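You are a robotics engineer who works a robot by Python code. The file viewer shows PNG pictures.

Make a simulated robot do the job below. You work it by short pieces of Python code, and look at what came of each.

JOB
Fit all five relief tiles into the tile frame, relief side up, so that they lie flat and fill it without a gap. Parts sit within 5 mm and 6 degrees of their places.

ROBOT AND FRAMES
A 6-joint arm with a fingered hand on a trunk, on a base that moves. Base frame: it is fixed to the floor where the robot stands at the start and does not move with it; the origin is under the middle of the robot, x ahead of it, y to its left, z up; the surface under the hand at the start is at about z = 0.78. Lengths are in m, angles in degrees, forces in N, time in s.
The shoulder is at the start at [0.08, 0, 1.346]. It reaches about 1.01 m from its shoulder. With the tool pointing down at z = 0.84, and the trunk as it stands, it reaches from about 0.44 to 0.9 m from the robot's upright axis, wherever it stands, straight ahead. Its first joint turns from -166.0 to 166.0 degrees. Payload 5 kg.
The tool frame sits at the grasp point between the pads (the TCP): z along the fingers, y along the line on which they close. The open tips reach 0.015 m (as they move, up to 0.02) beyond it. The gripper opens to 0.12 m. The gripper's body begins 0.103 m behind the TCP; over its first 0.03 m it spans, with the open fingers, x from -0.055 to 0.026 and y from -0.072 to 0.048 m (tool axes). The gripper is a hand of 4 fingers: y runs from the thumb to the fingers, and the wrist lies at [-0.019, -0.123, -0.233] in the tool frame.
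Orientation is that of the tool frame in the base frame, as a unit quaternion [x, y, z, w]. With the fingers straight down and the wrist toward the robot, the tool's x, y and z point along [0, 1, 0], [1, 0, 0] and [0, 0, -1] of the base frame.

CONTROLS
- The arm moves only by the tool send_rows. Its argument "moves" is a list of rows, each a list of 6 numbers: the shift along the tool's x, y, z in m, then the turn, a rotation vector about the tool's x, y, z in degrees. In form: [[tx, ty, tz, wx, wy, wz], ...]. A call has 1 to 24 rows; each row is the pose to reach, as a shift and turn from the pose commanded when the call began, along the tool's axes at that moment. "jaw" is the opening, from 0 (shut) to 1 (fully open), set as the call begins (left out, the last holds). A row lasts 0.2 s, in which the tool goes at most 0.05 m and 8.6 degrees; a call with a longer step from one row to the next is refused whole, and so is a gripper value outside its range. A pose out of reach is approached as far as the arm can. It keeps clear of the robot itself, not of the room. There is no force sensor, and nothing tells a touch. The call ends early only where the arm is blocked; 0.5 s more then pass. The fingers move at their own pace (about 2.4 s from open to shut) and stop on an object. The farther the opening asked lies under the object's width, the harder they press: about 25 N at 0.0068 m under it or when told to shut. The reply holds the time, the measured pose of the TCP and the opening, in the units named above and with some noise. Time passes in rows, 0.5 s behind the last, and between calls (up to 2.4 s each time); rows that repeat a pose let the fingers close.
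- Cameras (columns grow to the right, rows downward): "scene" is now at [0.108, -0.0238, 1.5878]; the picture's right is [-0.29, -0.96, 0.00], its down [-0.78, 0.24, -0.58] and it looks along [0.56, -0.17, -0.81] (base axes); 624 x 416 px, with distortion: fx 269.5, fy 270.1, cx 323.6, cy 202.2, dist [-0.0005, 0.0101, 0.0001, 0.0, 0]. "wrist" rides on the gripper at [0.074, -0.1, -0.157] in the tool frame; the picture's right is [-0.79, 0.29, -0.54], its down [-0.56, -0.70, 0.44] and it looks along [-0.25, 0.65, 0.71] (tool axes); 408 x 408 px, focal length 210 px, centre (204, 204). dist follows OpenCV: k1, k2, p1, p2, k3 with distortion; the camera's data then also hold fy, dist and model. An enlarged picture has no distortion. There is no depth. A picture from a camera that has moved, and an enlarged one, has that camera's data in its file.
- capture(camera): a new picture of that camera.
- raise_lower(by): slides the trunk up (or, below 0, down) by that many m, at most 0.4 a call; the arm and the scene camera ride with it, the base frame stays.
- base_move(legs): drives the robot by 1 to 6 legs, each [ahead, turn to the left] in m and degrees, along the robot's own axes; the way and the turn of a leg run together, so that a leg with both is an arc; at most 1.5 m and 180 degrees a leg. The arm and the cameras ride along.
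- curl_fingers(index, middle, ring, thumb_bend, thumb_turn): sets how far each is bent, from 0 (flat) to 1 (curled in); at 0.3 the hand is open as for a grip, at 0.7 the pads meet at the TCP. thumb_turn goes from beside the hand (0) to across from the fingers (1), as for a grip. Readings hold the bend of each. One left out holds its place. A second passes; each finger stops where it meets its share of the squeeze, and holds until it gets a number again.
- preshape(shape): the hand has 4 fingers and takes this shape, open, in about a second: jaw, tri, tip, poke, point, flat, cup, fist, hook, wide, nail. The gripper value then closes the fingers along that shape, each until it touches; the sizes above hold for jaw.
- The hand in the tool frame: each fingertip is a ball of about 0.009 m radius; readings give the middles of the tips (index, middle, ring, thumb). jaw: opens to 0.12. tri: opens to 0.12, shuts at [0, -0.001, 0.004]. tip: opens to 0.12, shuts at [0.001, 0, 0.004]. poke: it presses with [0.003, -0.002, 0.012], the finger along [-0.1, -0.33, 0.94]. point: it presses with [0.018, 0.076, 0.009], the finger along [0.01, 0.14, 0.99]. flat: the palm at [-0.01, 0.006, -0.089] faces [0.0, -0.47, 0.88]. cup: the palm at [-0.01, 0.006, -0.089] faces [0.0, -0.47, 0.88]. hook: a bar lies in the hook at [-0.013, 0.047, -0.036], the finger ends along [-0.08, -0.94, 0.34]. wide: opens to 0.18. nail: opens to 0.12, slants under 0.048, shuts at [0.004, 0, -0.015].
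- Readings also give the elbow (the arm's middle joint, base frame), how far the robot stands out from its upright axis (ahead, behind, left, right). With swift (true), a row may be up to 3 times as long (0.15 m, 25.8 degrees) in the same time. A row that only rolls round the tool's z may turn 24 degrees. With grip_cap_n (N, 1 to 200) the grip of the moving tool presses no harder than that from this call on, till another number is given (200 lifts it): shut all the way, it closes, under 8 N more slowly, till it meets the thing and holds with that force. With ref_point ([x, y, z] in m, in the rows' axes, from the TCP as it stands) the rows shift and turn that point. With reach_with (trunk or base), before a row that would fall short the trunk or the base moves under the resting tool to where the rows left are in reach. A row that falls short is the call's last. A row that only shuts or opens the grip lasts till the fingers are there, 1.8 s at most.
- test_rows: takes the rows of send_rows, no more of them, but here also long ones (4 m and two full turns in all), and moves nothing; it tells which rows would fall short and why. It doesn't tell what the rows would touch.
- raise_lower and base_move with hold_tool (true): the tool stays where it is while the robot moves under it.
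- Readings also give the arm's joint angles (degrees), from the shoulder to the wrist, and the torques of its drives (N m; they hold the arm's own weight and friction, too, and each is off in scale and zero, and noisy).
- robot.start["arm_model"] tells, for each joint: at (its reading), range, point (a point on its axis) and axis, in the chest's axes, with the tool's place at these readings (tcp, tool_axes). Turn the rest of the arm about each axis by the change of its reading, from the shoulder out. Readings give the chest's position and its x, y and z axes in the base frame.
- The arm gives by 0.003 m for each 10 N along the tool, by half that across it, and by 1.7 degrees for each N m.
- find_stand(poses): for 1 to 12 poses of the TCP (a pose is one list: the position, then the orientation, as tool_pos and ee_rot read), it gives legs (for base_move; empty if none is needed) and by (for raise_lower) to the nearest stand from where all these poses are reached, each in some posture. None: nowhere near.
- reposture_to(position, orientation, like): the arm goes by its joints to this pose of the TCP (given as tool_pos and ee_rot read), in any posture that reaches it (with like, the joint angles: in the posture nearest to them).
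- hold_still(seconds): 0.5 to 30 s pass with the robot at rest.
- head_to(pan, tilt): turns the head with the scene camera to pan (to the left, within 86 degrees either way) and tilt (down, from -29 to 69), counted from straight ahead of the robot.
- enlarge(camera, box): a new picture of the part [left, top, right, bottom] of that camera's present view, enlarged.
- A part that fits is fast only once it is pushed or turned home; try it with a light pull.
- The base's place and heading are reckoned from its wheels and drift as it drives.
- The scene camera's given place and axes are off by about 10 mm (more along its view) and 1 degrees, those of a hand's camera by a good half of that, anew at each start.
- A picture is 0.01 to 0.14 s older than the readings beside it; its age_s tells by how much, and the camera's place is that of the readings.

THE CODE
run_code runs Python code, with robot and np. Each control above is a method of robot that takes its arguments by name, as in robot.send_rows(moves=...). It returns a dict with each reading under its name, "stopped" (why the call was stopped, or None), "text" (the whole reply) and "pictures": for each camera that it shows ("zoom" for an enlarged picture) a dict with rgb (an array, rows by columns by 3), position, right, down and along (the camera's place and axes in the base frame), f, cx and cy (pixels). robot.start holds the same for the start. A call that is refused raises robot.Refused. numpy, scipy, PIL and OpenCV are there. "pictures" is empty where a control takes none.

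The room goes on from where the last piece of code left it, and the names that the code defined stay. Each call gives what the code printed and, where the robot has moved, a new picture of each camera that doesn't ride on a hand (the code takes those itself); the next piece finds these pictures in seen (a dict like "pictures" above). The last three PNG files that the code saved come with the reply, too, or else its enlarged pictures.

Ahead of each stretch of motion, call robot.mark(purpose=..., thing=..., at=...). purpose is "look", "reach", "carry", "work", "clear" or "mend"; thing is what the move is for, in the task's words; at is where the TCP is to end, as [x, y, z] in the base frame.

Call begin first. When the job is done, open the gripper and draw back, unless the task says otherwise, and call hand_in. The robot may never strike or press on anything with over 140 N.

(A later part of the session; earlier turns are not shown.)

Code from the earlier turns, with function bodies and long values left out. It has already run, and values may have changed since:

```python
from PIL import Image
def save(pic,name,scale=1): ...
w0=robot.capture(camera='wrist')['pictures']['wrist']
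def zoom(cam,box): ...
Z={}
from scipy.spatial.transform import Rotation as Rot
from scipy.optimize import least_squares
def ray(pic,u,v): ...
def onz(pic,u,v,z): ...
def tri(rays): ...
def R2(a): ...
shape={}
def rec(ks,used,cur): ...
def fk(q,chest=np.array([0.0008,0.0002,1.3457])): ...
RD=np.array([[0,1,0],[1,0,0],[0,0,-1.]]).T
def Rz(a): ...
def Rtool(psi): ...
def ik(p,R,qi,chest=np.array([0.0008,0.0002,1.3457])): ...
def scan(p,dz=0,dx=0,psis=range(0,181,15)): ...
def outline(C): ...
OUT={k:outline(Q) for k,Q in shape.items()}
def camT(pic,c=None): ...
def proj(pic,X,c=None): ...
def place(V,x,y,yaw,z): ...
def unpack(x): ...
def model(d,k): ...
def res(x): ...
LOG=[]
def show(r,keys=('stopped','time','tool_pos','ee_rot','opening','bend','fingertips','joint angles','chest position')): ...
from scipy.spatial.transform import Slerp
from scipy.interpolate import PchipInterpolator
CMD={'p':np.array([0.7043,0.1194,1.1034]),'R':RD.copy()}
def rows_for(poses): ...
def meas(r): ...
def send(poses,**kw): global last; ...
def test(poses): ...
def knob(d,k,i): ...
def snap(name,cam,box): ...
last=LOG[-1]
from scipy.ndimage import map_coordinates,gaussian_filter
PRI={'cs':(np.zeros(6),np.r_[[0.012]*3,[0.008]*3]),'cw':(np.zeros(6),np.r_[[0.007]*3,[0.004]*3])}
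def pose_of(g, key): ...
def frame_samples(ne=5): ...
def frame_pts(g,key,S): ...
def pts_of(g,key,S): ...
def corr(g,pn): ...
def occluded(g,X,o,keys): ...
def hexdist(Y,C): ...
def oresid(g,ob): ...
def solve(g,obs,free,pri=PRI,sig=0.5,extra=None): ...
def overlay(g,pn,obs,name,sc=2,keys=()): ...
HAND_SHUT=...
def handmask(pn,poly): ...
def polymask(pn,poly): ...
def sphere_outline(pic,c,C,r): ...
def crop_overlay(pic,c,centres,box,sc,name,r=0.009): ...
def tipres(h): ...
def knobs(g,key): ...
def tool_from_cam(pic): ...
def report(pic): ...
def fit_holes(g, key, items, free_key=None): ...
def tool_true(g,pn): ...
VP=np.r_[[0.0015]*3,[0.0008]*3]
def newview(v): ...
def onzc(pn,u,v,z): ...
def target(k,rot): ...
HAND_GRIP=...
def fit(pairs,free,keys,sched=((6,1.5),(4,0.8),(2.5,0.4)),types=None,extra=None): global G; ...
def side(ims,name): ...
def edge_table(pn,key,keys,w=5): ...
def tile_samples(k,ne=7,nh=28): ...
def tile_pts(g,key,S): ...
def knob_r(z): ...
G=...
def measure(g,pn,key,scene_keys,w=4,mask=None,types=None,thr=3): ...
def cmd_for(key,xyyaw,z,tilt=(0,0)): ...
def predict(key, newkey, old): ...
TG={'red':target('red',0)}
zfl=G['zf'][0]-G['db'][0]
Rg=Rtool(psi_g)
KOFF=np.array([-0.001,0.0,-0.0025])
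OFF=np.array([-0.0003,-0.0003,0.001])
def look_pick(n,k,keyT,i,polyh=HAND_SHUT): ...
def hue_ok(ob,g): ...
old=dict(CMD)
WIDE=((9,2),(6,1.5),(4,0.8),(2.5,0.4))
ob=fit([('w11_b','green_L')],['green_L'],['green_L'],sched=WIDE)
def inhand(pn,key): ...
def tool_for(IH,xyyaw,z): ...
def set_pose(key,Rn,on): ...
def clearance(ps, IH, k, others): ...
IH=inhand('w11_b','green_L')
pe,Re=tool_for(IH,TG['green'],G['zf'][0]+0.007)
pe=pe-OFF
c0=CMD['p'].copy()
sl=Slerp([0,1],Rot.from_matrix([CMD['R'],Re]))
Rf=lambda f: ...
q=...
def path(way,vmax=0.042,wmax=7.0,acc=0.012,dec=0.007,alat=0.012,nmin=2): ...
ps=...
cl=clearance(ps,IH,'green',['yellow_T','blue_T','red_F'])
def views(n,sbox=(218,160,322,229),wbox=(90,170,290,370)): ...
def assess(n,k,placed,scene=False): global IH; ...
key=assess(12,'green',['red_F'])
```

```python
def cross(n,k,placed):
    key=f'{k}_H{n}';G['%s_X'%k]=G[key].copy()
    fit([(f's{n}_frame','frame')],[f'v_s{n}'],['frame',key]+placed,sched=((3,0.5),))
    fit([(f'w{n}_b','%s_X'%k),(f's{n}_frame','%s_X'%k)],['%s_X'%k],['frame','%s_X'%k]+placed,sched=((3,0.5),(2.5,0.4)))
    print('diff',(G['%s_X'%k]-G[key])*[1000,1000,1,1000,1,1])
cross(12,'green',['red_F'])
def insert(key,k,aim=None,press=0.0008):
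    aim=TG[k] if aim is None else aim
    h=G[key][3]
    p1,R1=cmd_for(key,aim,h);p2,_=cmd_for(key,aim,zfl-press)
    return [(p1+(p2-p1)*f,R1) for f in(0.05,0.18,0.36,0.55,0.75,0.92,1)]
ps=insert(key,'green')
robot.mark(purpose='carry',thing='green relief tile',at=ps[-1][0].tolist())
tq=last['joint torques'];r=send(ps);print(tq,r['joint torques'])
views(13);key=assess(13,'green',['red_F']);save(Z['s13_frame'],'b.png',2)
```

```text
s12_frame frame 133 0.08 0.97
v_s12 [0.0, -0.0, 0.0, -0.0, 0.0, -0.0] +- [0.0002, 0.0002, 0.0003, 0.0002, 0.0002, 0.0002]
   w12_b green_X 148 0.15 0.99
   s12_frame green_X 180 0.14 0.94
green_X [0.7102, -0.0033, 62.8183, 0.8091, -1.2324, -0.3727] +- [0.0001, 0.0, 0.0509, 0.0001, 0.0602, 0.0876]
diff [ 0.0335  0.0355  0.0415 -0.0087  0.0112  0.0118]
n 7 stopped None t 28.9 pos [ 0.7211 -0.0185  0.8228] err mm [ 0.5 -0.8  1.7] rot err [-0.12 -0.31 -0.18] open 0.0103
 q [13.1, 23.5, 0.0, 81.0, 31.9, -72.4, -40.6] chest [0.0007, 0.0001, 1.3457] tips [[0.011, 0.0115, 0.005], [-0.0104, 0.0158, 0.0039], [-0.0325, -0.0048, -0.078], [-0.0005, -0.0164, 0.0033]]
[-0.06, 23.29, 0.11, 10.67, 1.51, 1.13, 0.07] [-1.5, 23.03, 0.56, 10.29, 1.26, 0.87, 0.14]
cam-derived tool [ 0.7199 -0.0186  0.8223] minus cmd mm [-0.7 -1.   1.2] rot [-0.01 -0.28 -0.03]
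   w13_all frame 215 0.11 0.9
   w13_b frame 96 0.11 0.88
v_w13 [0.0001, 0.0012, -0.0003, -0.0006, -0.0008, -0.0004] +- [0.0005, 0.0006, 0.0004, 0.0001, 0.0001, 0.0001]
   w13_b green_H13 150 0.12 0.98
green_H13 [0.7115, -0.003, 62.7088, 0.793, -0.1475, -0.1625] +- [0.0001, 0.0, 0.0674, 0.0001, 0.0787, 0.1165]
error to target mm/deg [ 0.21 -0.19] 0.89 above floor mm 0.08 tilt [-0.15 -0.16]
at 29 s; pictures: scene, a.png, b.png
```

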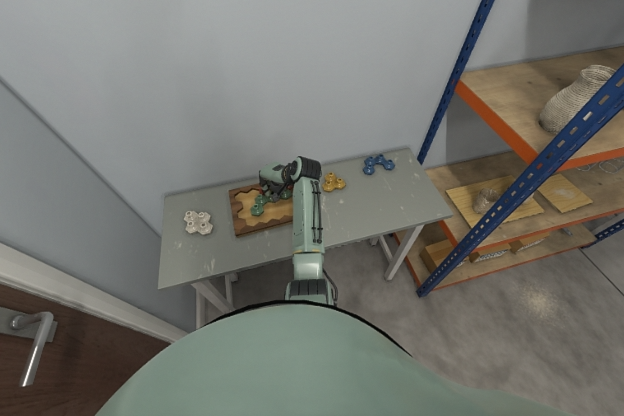

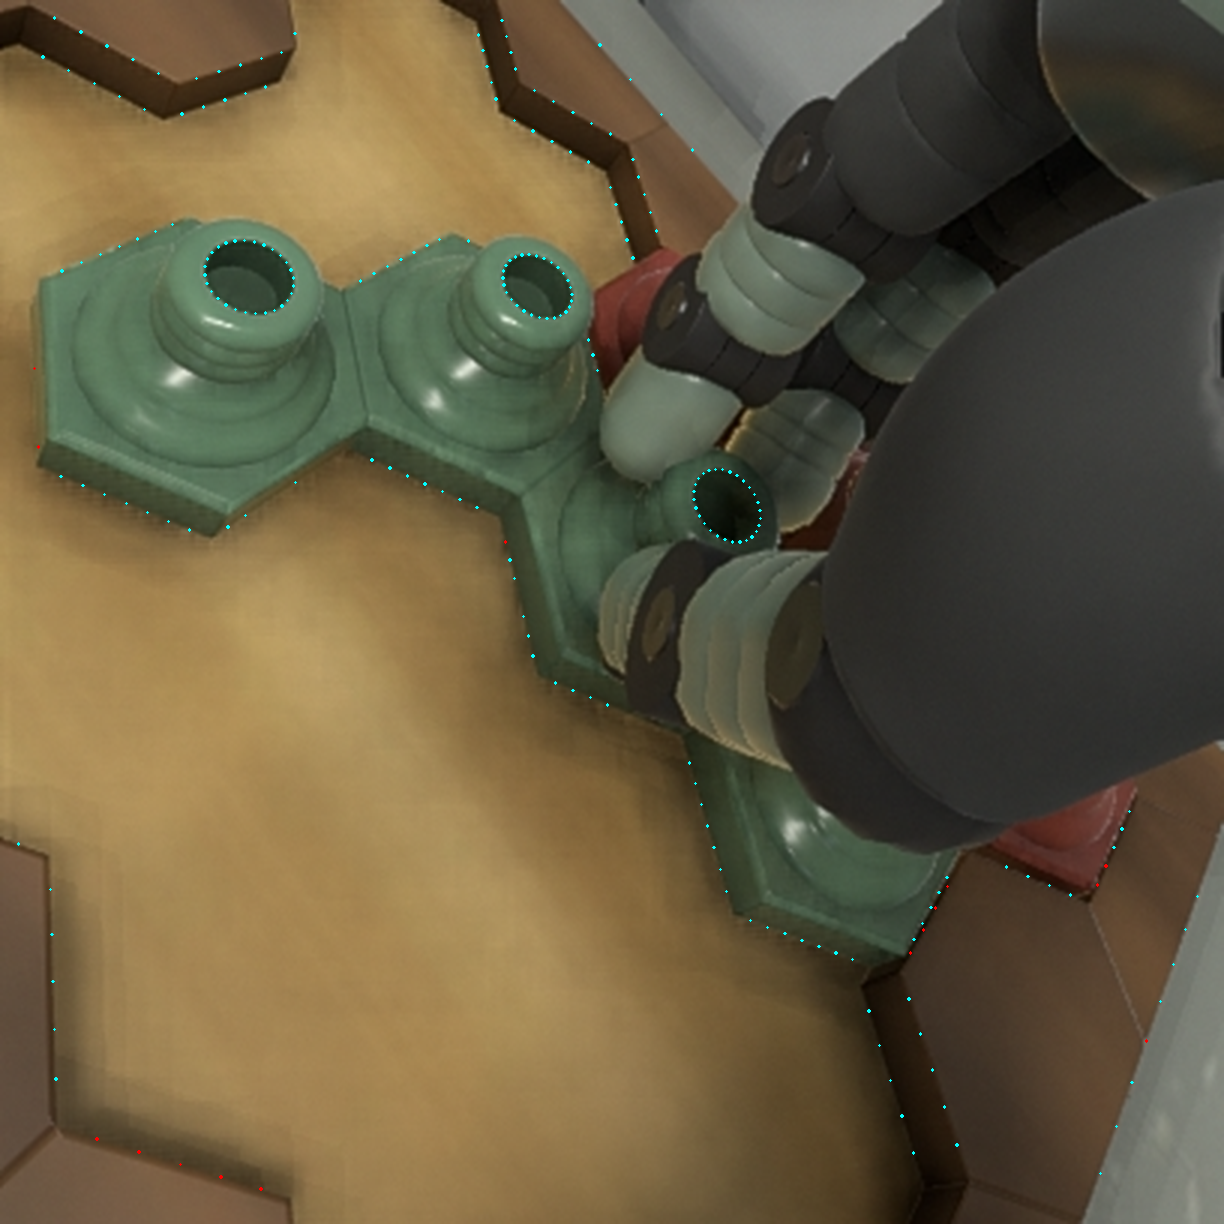

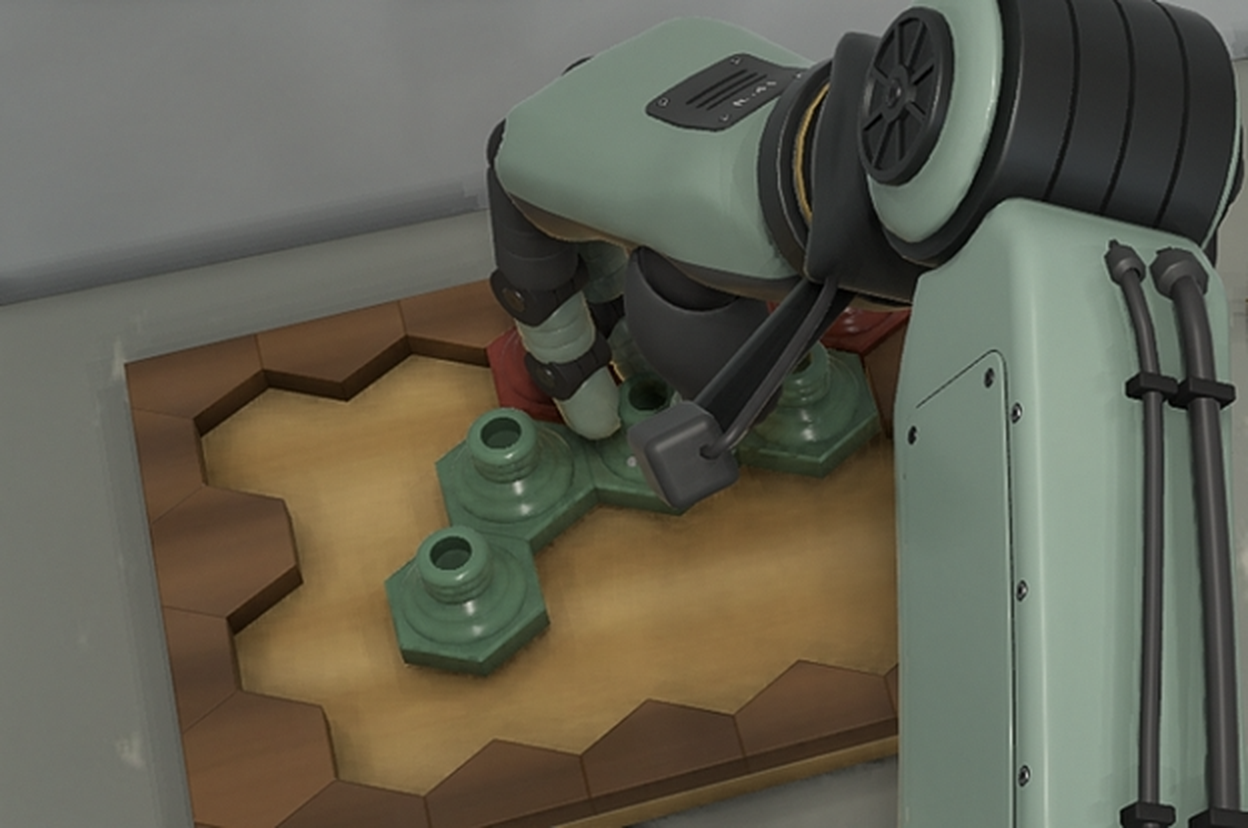

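```python
p1,R1=cmd_for(key,TG['green'],G[key][3]+0.0002,tilt=G[key][4:6])
robot.mark(purpose='carry',thing='green relief tile',at=p1.tolist())
r=send(path([(p1,R1)],nmin=2))
views(14);key=assess(14,'green',['red_F'])
if abs(G[key][2]-TG['green'][2])<0.6:
    robot.mark(purpose='clear',thing='green relief tile',at=(CMD['p']+[0,0,0.05]).tolist())
    r=send([(CMD['p'],CMD['R'])],jaw=0.24)
    views(15)
    for pn in['w15_b','w15_all']: handmask(pn,HAND_SHUT)
    key=assess(15,'green',['red_F'])
```

```text
n 2 stopped None t 29.6 pos [ 0.7205 -0.018   0.8226] err mm [ 0.3 -0.4  1.3] rot err [ 0.07 -0.2  -0.2 ] open 0.0103
 q [12.9, 23.1, 0.0, 81.6, 31.3, -72.2, -39.5] chest [0.0009, -0.0, 1.3457] tips [[0.011, 0.0115, 0.005], [-0.0113, 0.0154, 0.0056], [-0.0325, -0.0048, -0.078], [-0.0012, -0.0159, 0.0028]]
cam-derived tool [ 0.7192 -0.0197  0.8219] minus cmd mm [-1.  -2.1  0.6] rot [ 0.03 -0.18 -0.06]
   w14_all frame 214 0.11 0.9
   w14_b frame 98 0.13 0.91
v_w14 [0.0006, 0.0005, -0.0008, -0.0011, -0.0021, -0.0003] +- [0.0005, 0.0006, 0.0004, 0.0001, 0.0001, 0.0001]
   w14_b green_H14 146 0.11 0.97
green_H14 [0.7113, -0.0028, 62.2052, 0.7929, -0.2513, -0.2508] +- [0.0001, 0.0, 0.0678, 0.0001, 0.0783, 0.1149]
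error to target mm/deg [-0.07  0.01] 0.39 above floor mm -0.0 tilt [-0.25 -0.25]
n 1 stopped None t 31.1 pos [ 0.7196 -0.0185  0.8214] err mm [-0.6 -0.9  0.1] rot err [ 0.06 -0.21 -0.05] open 0.0302
 q [12.9, 23.1, 0.0, 81.4, 31.4, -72.2, -39.5] chest [0.0007, -0.0, 1.3457] tips [[0.011, 0.0228, 0.0048], [-0.0111, 0.0234, 0.0045], [-0.0333, -0.0083, -0.0662], [0.0009, -0.0259, 0.003]]
cam-derived tool [ 0.7189 -0.0199  0.8211] minus cmd mm [-1.3 -2.3 -0.2] rot [ 0.07 -0.08 -0.07]
   w15_all frame 207 0.12 0.93
   w15_b frame 87 0.13 0.93
v_w15 [0.0008, 0.0009, -0.0007, -0.0012, -0.002, -0.0004] +- [0.0005, 0.0006, 0.0004, 0.0001, 0.0001, 0.0001]
   w15_b green_H15 122 0.12 0.99
green_H15 [0.7112, -0.0027, 62.1748, 0.7929, -0.149, -0.2628] +- [0.0001, 0.0, 0.0769, 0.0001, 0.0964, 0.1173]
error to target mm/deg [-0.17  0.12] 0.36 above floor mm -0.02 tilt [-0.15 -0.26]
at 31 s; pictures: scene, a.png
```

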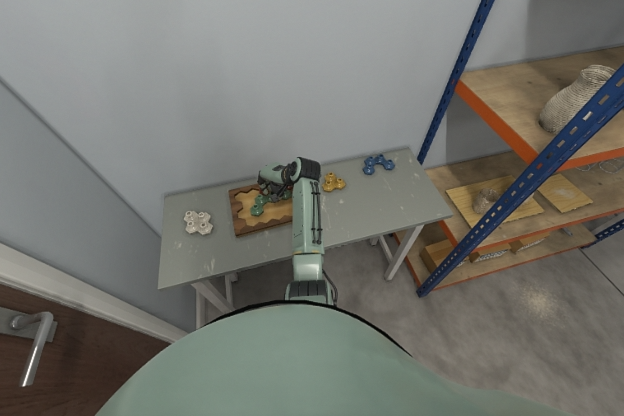

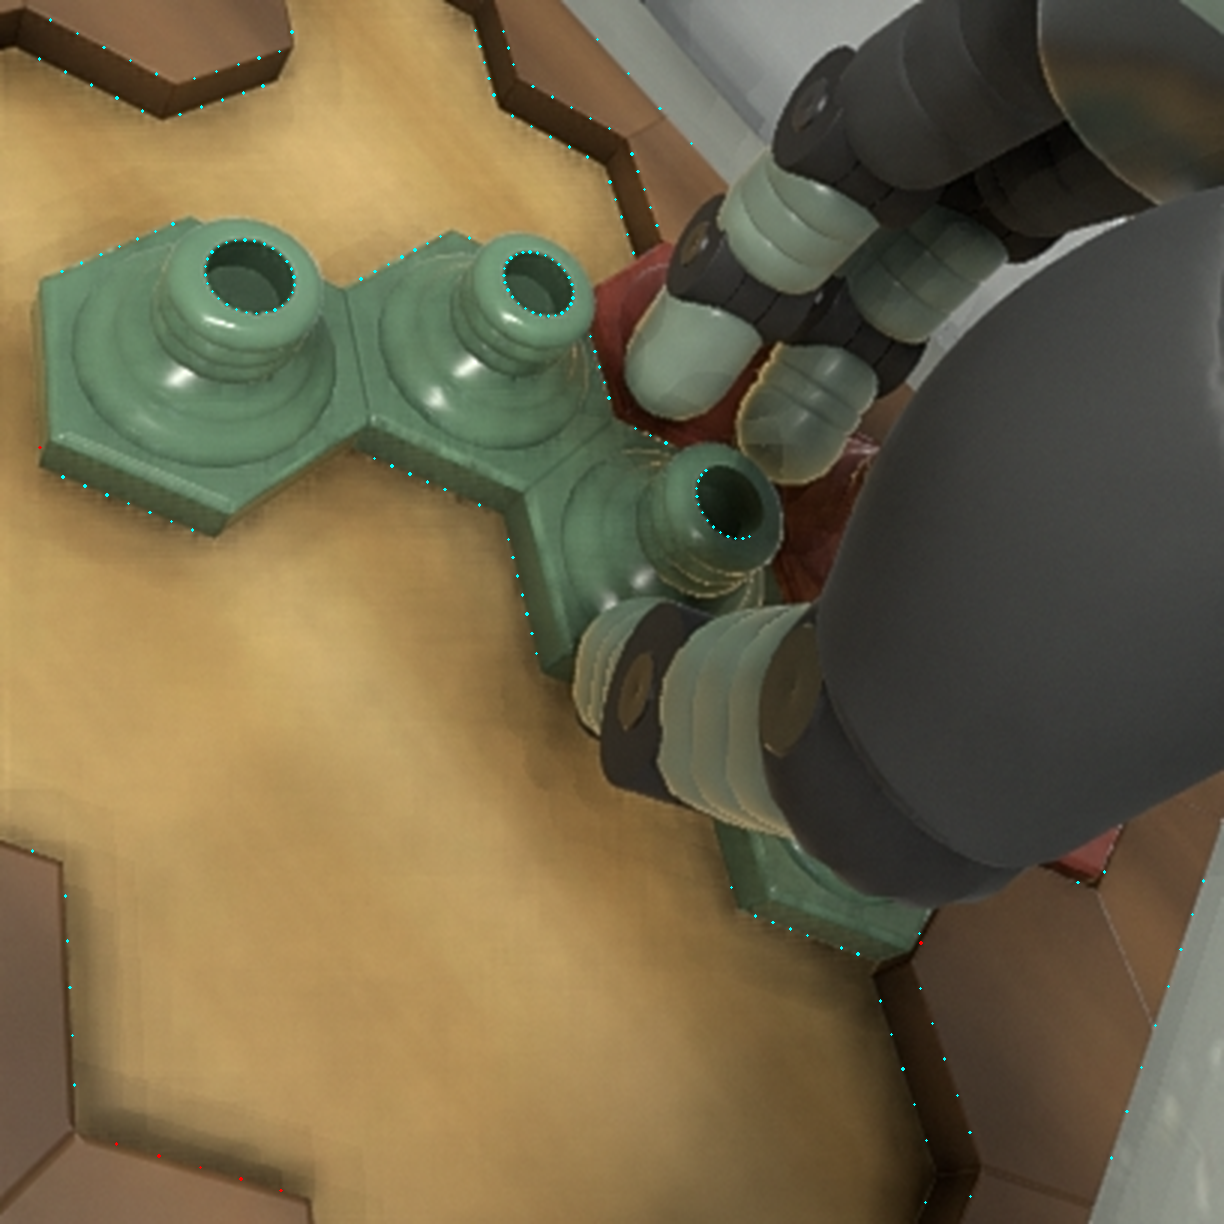

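```python
G['green_F']=G['green_H15'][:3].copy()
for l in LOG:
    p,R=meas(l);e=Rot.from_matrix(R@RD.T).as_euler('zyx',degrees=True)
    print(l['time'],e.round(0),l['opening'],l['stands out'],'ahead of TCP',round(l['stands out'][0]+l['robot x, y, heading'][0]-p[0],4),'right',round(l['stands out'][3]-l['robot x, y, heading'][1]+p[1],4),'dir',(R.T@[1,0,0]).round(2))
print(knobs(G,'blue_T'))
snap('s15_wall','scene',[340,120,444,189]);save(Z['s15_wall'],'a.png',2)
```

```text
0.9 [ 0. -0.  0.] 0.1186 [0.796, 0.296, 0.338, 0.338] ahead of TCP 0.0897 right 0.4604 dir [-0.  1.  0.]
4.0 [-5. -0. -0.] 0.0283 [0.612, 0.296, 0.338, 0.338] ahead of TCP 0.0684 right 0.1644 dir [0.08 1.   0.  ]
5.5 [-5. -0. -0.] 0.0289 [0.62, 0.296, 0.338, 0.338] ahead of TCP 0.0684 right 0.1658 dir [0.09 1.   0.  ]
6.7 [-5. -0. -0.] 0.0293 [0.626, 0.296, 0.338, 0.338] ahead of TCP 0.0667 right 0.1577 dir [0.09 1.   0.  ]
8.0 [-5. -0. -0.] 0.012 [0.619, 0.296, 0.338, 0.338] ahead of TCP 0.0606 right 0.1576 dir [0.09 1.   0.  ]
10.9 [2. 0. 0.] 0.0116 [0.826, 0.296, 0.338, 0.338] ahead of TCP 0.0627 right 0.3028 dir [-0.03  1.   -0.  ]
12.1 [-4. -7. -3.] 0.0119 [0.817, 0.296, 0.338, 0.338] ahead of TCP 0.0552 right 0.3019 dir [0.07 0.99 0.12]
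13.4 [-2. -7. -3.] 0.0123 [0.819, 0.296, 0.338, 0.338] ahead of TCP 0.0549 right 0.3018 dir [0.03 0.99 0.12]
14.9 [-2. -7. -3.] 0.0321 [0.827, 0.296, 0.338, 0.338] ahead of TCP 0.0634 right 0.3026 dir [0.03 0.99 0.12]
18.6 [-46.   0.   0.] 0.0323 [0.648, 0.296, 0.338, 0.624] ahead of TCP 0.0543 right 0.0719 dir [ 0.72  0.69 -0.  ]
20.0 [-46.   0.   0.] 0.0323 [0.65, 0.296, 0.338, 0.623] ahead of TCP 0.0554 right 0.072 dir [ 0.72  0.7  -0.  ]
21.3 [-46.   0.  -0.] 0.013 [0.644, 0.296, 0.338, 0.623] ahead of TCP 0.0493 right 0.0719 dir [0.72 0.7  0.  ]
22.7 [-46.   0.   0.] 0.0104 [0.644, 0.296, 0.338, 0.623] ahead of TCP 0.0491 right 0.0711 dir [ 0.72  0.7  -0.  ]
27.1 [29. -5.  6.] 0.0104 [0.783, 0.296, 0.338, 0.338] ahead of TCP 0.0619 right 0.3228 dir [-0.49  0.87  0.08]
28.9 [28. -5.  7.] 0.0103 [0.784, 0.296, 0.338, 0.338] ahead of TCP 0.0608 right 0.3225 dir [-0.47  0.88  0.09]
29.6 [27. -5.  7.] 0.0103 [0.784, 0.296, 0.338, 0.338] ahead of TCP 0.0614 right 0.323 dir [-0.46  0.89  0.09]
31.1 [27. -5.  7.] 0.0302 [0.79, 0.296, 0.338, 0.338] ahead of TCP 0.0683 right 0.3225 dir [-0.46  0.88  0.09]
[[ 0.7619 -0.4104  0.8123]
 [ 0.8003 -0.4318  0.8123]
 [ 0.801  -0.4758  0.8123]
 [ 0.7633 -0.4984  0.8123]]
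at 31 s; pictures: a.png
```

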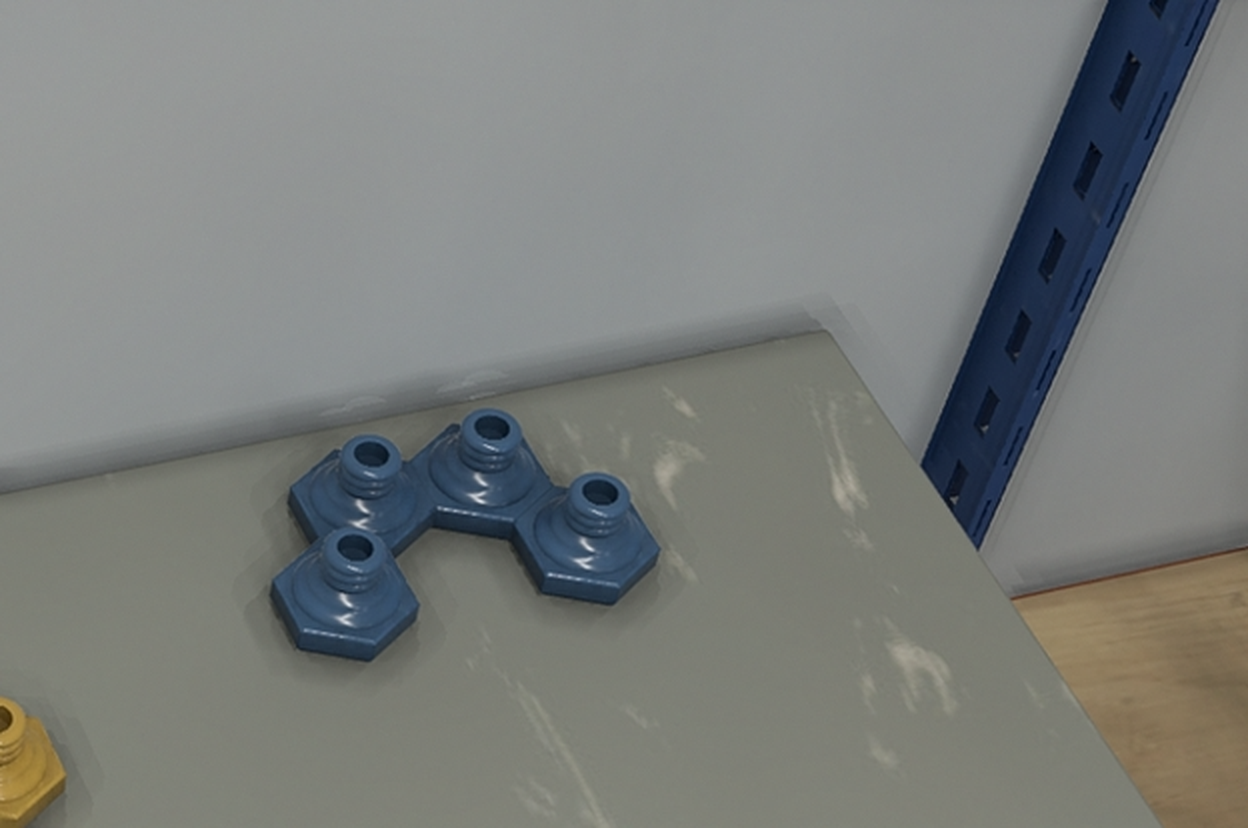

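```python
def rayc(pn,u,v):
    pic=Z[pn];R,o=camT(pic,corr(G,pn));d=R@[(u-pic['cx'])/pic['f'],(v-pic['cy'])/pic['f'],1];return o,d/np.linalg.norm(d)
def vline(rs):
    A=[];b=[]
    for o,d in rs:
        n=np.array([-d[1],d[0]]);n/=np.linalg.norm(n);A.append(n);b.append(n@o[:2])
    return np.linalg.lstsq(np.array(A),np.array(b),rcond=None)[0],[round(float(np.degrees(np.arctan2(d[1],d[0]))),2) for o,d in rs]
print(vline([rayc('s_white',0,460/2),rayc('s_white',135/2,590/2),rayc('w0_all',1/2,336/2),rayc('w0_all',23/2,428/2)]))
side([Image.fromarray(w0['rgb']).crop((0,150,60,230)).resize((480,640),Image.BICUBIC),Image.fromarray(w0['rgb']).crop((328,340,408,408)).resize((640,544),Image.BICUBIC)],'a.png');Image.open('a.png').save('a.png')
snap('w15_full','wrist',[0,0,408,408]);save(Z['w15_full'],'b.png',2)
save(Z['w9_b'],'c.png',2)
```

```text
(array([0.848 , 0.4895]), [34.64, 34.55, 50.86, 51.29])
at 31 s; pictures: a.png, b.png, c.png
```

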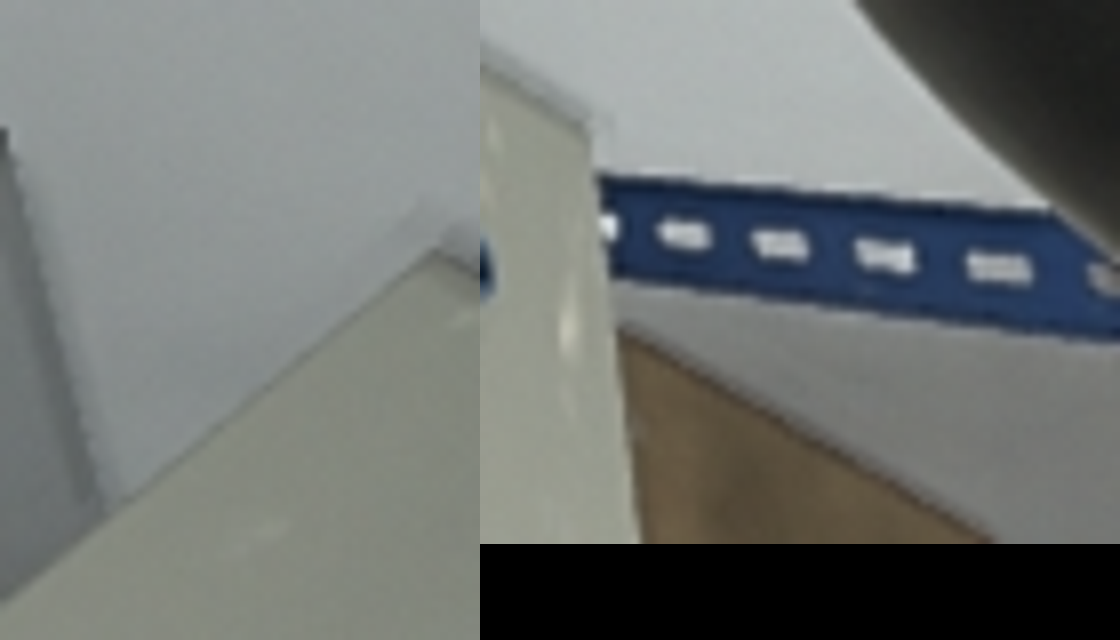

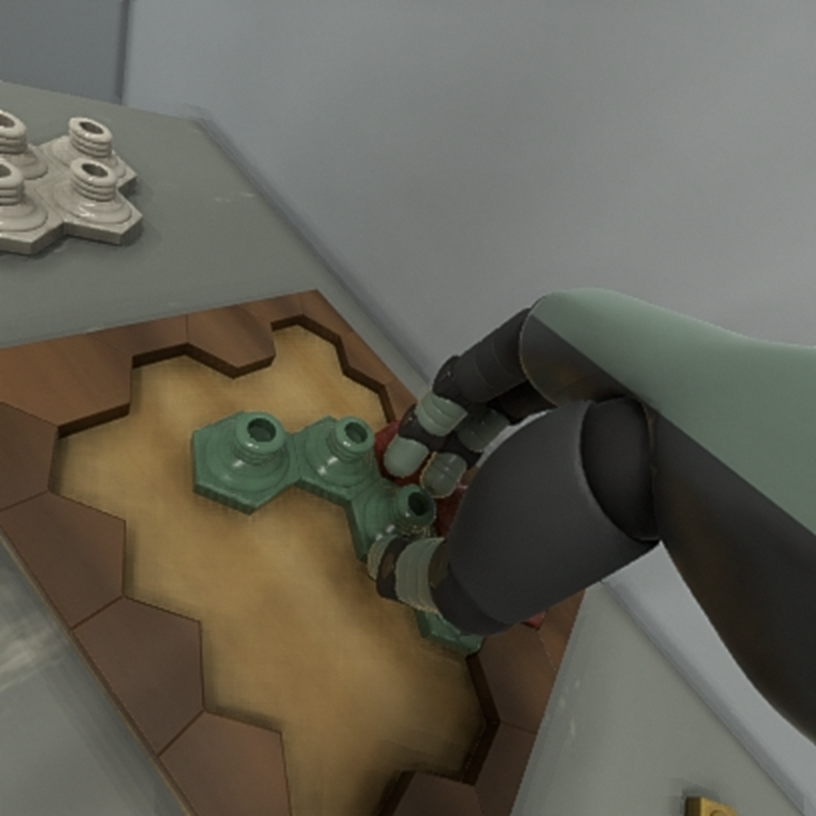

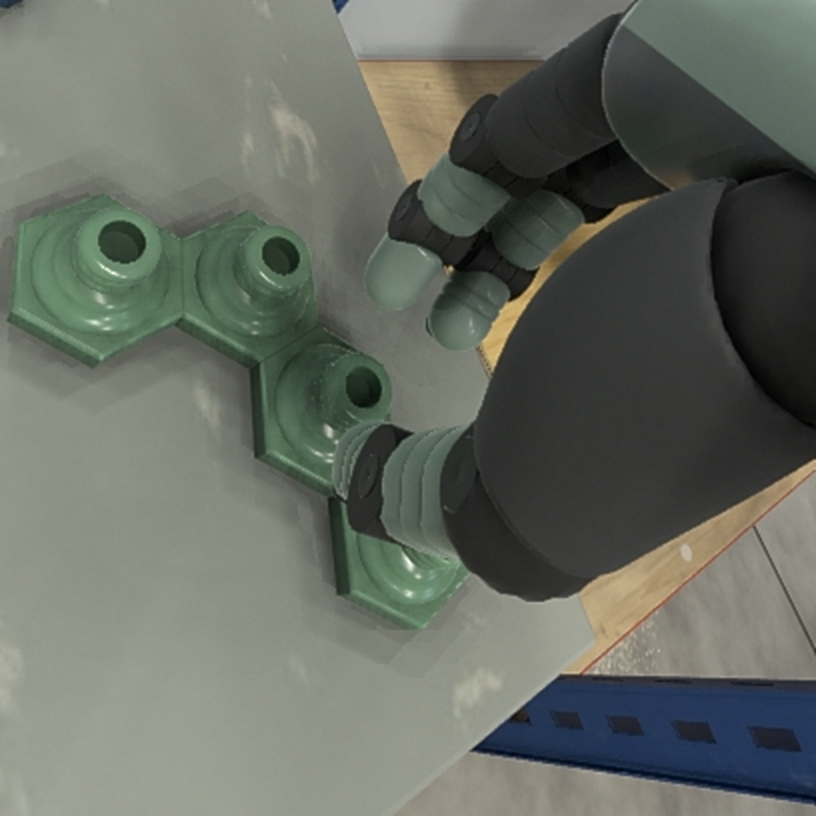

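```python
print(vline([rayc('s_white',0,460/2),rayc('s_white',135/2,590/2),rayc('w15_full',129/2,2/2),rayc('w15_full',122/2,98/2)]))
Kb=knobs(G,'blue_T')
def Rlean(psi,lean): return Rtool(psi)@Rot.from_euler('x',lean,degrees=True).as_matrix()
print('tool z for lean -7',Rlean(0,-7)[:,2])
q=np.array(last['joint angles'])
for psi,lean in[(-40,0),(-40,-6),(-30,-6)]:
    for dz in(0.026,0):
        qq,e=ik(Kb[0]+[0,0,dz-0.003],Rlean(psi,lean),q);print(psi,lean,dz,qq.round(0),round(e,2))
for pxy,psi,lean in[((0.61,-0.36),20,-6),((0.61,-0.36),25,-6),((0.66,-0.36),-59,0),((0.663,0.035),62,0),((0.663,0.035),62,-5)]:
    for z in(0.81,0.88):
        qq,e=ik(np.r_[pxy,z],Rlean(psi,lean),q);print(pxy,psi,z,qq.round(0),round(e,2))
```

```text
(array([0.856, 0.495]), [34.64, 34.55, 62.2, 62.18])
tool z for lean -7 [ 0.1219  0.     -0.9925]
-40 0 0.026 [ 31.  49.   0.  42.  -7. -54.  11.] 0.0
-40 0 0 [ 31.  50.   0.  35.  -7. -48.  12.] 0.0
-40 -6 0.026 [ 31.  43.   0.  50.  -8. -51.  12.] 0.0
-40 -6 0 [ 31.  44.   0.  44.  -9. -46.  13.] 0.0
-30 -6 0.026 [ 33.  43.   0.  49.   3. -50.  -4.] 0.0
-30 -6 0 [ 33.  44.   0.  43.   3. -45.  -4.] 0.0
(0.61, -0.36) 20 0.81 [ 47.  31.   0.  67.  39. -81. -67.] 0.0
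(0.61, -0.36) 20 0.88 [ 47.  33.   0.  77.  39. -89. -60.] 0.0
(0.61, -0.36) 25 0.81 [ 47.  33.   0.  64.  41. -83. -72.] 0.0
(0.61, -0.36) 25 0.88 [ 47.  34.   0.  73.  41. -92. -65.] 0.0
(0.66, -0.36) -59 0.81 [ 28.  28.   0.  75. -19. -71.  32.] 0.0
(0.66, -0.36) -59 0.88 [ 28.  30.   0.  83. -18. -81.  29.] 0.0
(0.663, 0.035) 62 0.81 [  9.  25.   0.  79.  35. -91. -66.] 0.0
(0.663, 0.035) 62 0.88 [  9.  28.   0.  87.  35. -99. -60.] 0.0
(0.663, 0.035) 62 0.81 [ 11.  24.   0.  79.  40. -89. -68.] 0.0
(0.663, 0.035) 62 0.88 [ 11.  26.   0.  88.  40. -97. -61.] 0.0
at 31 s; pictures: none, as the robot has not moved
```

```python
Rg=Rtool(-40);goal=Kb[0]-Rg@KOFF-OFF+[0.001,0.0005,0];hov=goal+[0,0,0.026]
c0=CMD['p'].copy();sl=Slerp([0,1],Rot.from_matrix([CMD['R'],Rg]))
ps=path([(c0+[-0.001,0,0.03],CMD['R']),(c0*0.8+hov*0.2+[0,0,0.052],Rf(0.17)),(c0*0.2+hov*0.8+[-0.008,0,0.035],Rf(0.88)),(hov+[-0.002,0.008,0.012],Rg),(hov,Rg)],vmax=0.045,wmax=8)
print(len(ps));print(np.array([p for p,R in ps]));test(ps)
robot.mark(purpose='reach',thing='blue relief tile',at=goal.tolist())
r=send(ps);print(r['stands out'])
kk=look_pick(16,'blue','blue_T',0);Image.open('a.png').save('a.png')
snap('s16_frame','scene',[218,170,322,239]);save(Z['s16_frame'],'b.png',2)
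```

```text
18
[[ 0.7198 -0.0176  0.8271]
 [ 0.7193 -0.0176  0.8429]
 [ 0.7193 -0.0184  0.8543]
 [ 0.7208 -0.0299  0.8628]
 [ 0.7241 -0.0551  0.8708]
 [ 0.7281 -0.0887  0.8758]
 [ 0.7311 -0.1205  0.8759]
 [ 0.7339 -0.1582  0.8755]
 [ 0.7362 -0.1955  0.8745]
 [ 0.7385 -0.2326  0.8731]
 [ 0.7411 -0.2699  0.8712]
 [ 0.7443 -0.3057  0.8689]
 [ 0.748  -0.3373  0.8665]
 [ 0.7536 -0.3661  0.8612]
 [ 0.7586 -0.3876  0.854 ]
 [ 0.762  -0.4018  0.8461]
 [ 0.7634 -0.4072  0.8378]
 [ 0.7638 -0.4088  0.8348]]
every row is in reach
fingertips at the last pose, as now bent (base frame): [[0.789, -0.416, 0.831], [0.775, -0.434, 0.832], [0.737, -0.429, 0.902], [0.745, -0.393, 0.833]]
n 18 stopped None t 35.3 pos [ 0.7635 -0.4106  0.8361] err mm [-0.3 -1.8  1.3] rot err [ 0.05 -0.1   0.05] open 0.0297
 q [30.9, 48.9, 0.0, 41.1, -6.8, -53.6, 11.3] chest [0.0008, -0.0002, 1.3457] tips [[0.011, 0.0228, 0.0048], [-0.0111, 0.0234, 0.0045], [-0.0325, -0.0085, -0.0663], [0.0009, -0.0259, 0.003]]
[0.822, 0.296, 0.338, 0.479]
cam-derived tool [ 0.7637 -0.4081  0.836 ] minus cmd mm [-0.1  0.7  1.2] rot [0.13 0.04 0.09]
   w16_b blue_P16 53 0.16 0.91
blue_P16 [0.7832, -0.4614, -0.441, 0.7773, -6.4724, 0.9564] +- [0.0002, 0.0003, 0.2115, 0.0007, 0.3692, 0.3009]
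knobs in tool mm [[ -3.764    4.7698  32.0307]
 [  3.5695  48.1321  30.0709]
 [-30.1673  75.9543  25.0057]
 [-71.2376  60.4144  21.9004]] before [ 0.7816 -0.4541  0.8954]
at 35 s; pictures: scene, a.png, b.png
```

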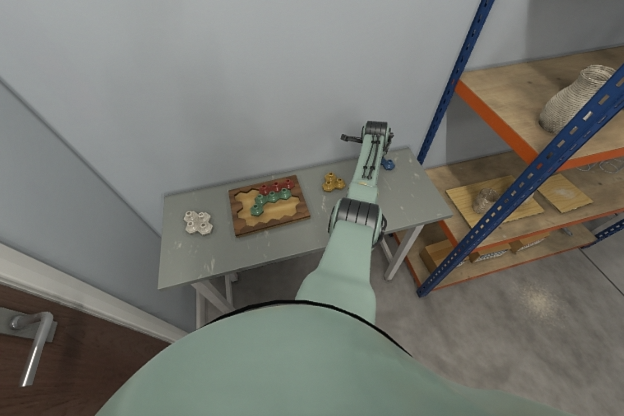

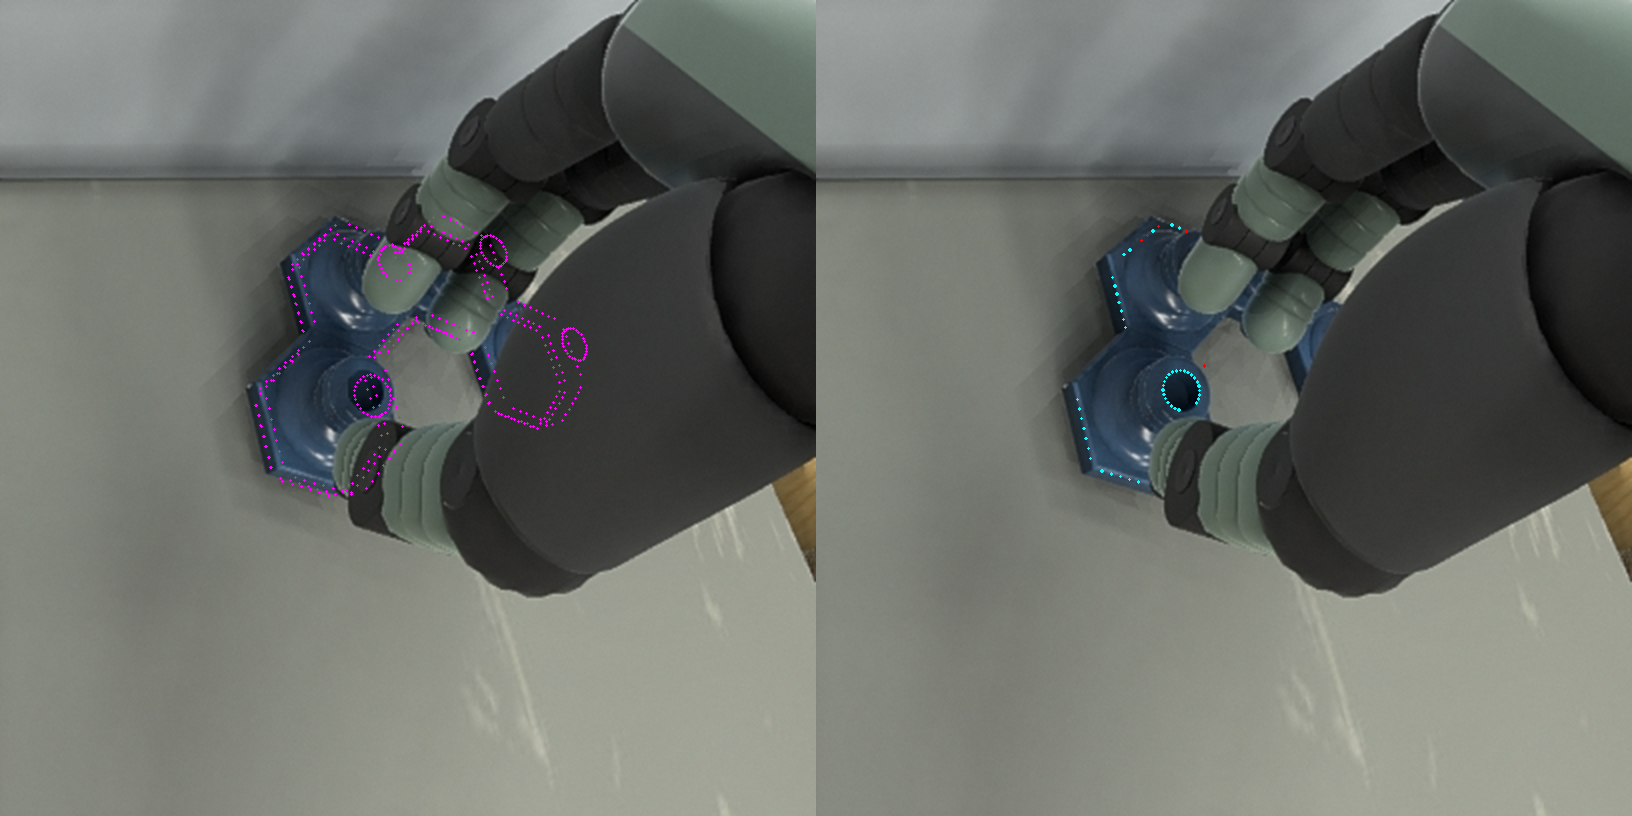

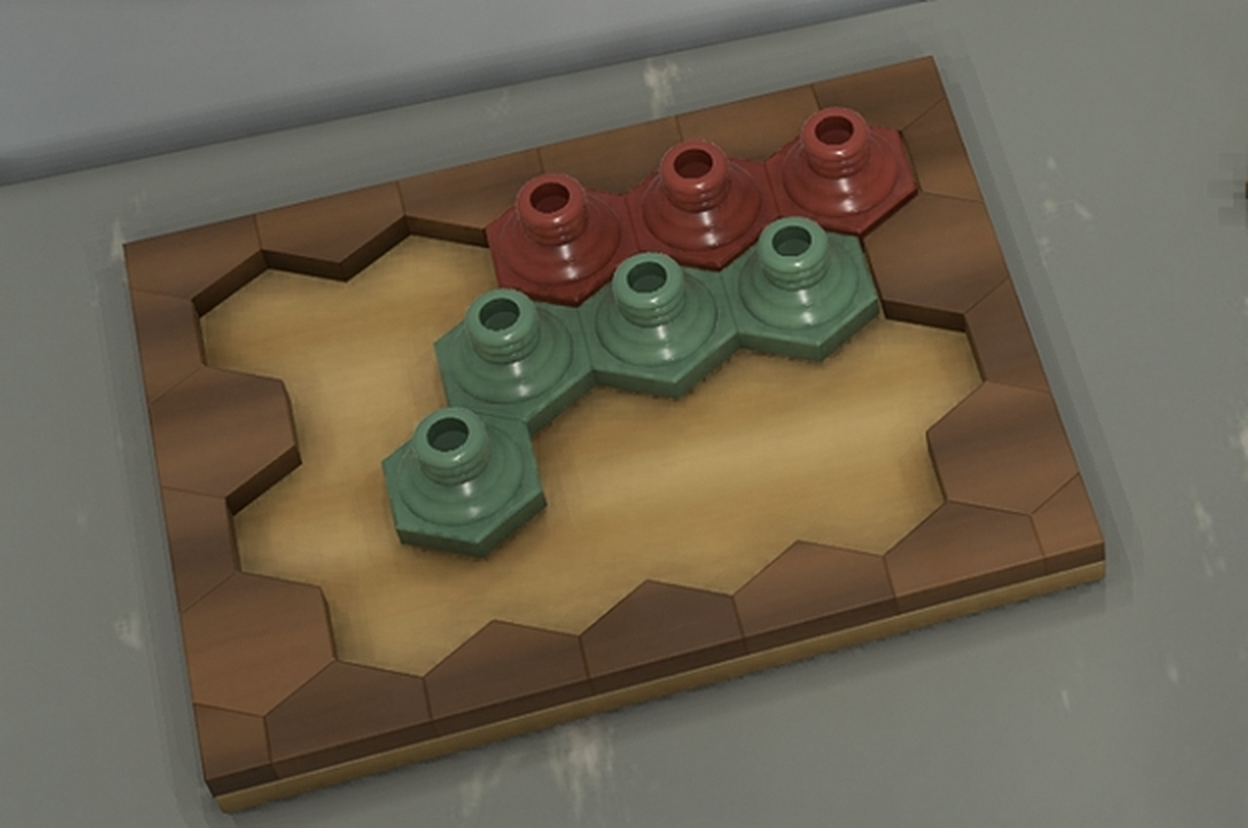

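```python
def refit_flat(n,k,keyT,items,pn=None):
    pn=pn or f'w{n}_b';key=f'{k}_T{n}';G[key]=G[keyT][:3].copy()
    if items:
        def f(x):
            h=dict(G);h[key]=x;Kk=knobs(h,key)
            return np.concatenate([proj(Z[pn],Kk[i],corr(h,pn))[0]-[u,v] for i,u,v in items]+[[(x[2]-G[keyT][2])/3]])
        G[key]=least_squares(f,G[key],x_scale='jac').x
    k6=f'{k}_P{n}';G[k6]=np.r_[G[key],G['zt'],0,0]
    ob=fit([(pn,k6)],[k6],[k6],sched=((4,1),(3,0.6),(2.5,0.4)),extra=lambda h:[h[k6][4:6]/0.1,[(h[k6][3]-h['zt'][0])/0.0005]])
    p_,R_=tool_true(G,pn);kk=(knobs(G,k6)-p_)@R_;print('knobs in tool mm',kk*1000)
    overlay(G,pn,ob,'a.png',sc=3);return kk,R_
newview('s16');PRI['v_s16']=(np.zeros(6),VP/4)
fit([('s16_frame','frame'),('s16_frame','red_F'),('s16_frame','green_F')],['v_s16','red_F','green_F'],['frame','red_F','green_F'],sched=((4,0.8),(2.5,0.4)))
kk,R_=refit_flat(16,'blue','blue_T',[(0,365.5/2,390/2)])
goal=CMD['p']+R_@(kk[0]-KOFF);print(goal)
assert np.linalg.norm(goal[:2]-CMD['p'][:2])<0.004 and abs(goal[2]-0.809)<0.002
def descend(goal):
    c0=CMD['p'].copy();dd=goal-c0
    return [(c0+dd*[a,a,b],CMD['R']) for a,b in[(0.5,0.1),(1,0.35),(1,0.68),(1,0.92),(1,1)]]
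r=send(descend(goal));print(r['joint torques'],r['stands out'])
snap('w17_b','wrist',[120,180,280,340]);handmask('w17_b',HAND_SHUT);newview('w17');report(Z['w17_b'])
overlay(G,'w17_b',[],'b.png',sc=3,keys=['blue_P16'])
```

```text
s16_frame frame 208 0.07 0.98
   s16_frame red_F 118 0.09 0.97
   s16_frame green_F 191 0.1 0.95
v_s16 [-0.0, 0.0, 0.0, -0.0, 0.0, 0.0] +- [0.0002, 0.0002, 0.0002, 0.0002, 0.0002, 0.0001]
red_F [0.7607, -0.0398, 1.7981] +- [0.0001, 0.0, 0.0746]
green_F [0.711, -0.0026, 62.3579] +- [0.0, 0.0, 0.041]
   w16_b blue_P16 57 0.13 0.96
blue_P16 [0.7834, -0.4523, 0.8668, 0.7807, 0.0194, 0.0087] +- [0.0002, 0.0002, 0.1896, 0.0003, 0.0934, 0.0924]
knobs in tool mm [[ -0.3959   0.3221  23.7607]
 [  7.8327  43.5678  23.6972]
 [-25.5049  72.3168  23.6133]
 [-67.0711  57.82    23.5929]]
[ 0.7644 -0.4085  0.8086]
n 5 stopped None t 36.5 pos [ 0.7654 -0.4086  0.8111] err mm [ 1.  -0.1  2.5] rot err [-0.06 -0.15  0.05] open 0.0297
 q [30.8, 50.7, 0.0, 33.2, -7.5, -47.4, 12.4] chest [0.0004, 0.0002, 1.3457] tips [[0.0111, 0.022, 0.0054], [-0.0111, 0.0234, 0.0045], [-0.0325, -0.0085, -0.0663], [0.0009, -0.0259, 0.003]]
[-0.66, 29.92, -0.04, 9.15, -0.3, 1.08, 0.1] [0.823, 0.296, 0.338, 0.478]
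cam-derived tool [ 0.7651 -0.4081  0.8112] minus cmd mm [0.7 0.4 2.7] rot [-0.06 -0.04  0.17]
at 37 s; pictures: scene, a.png, b.png
```

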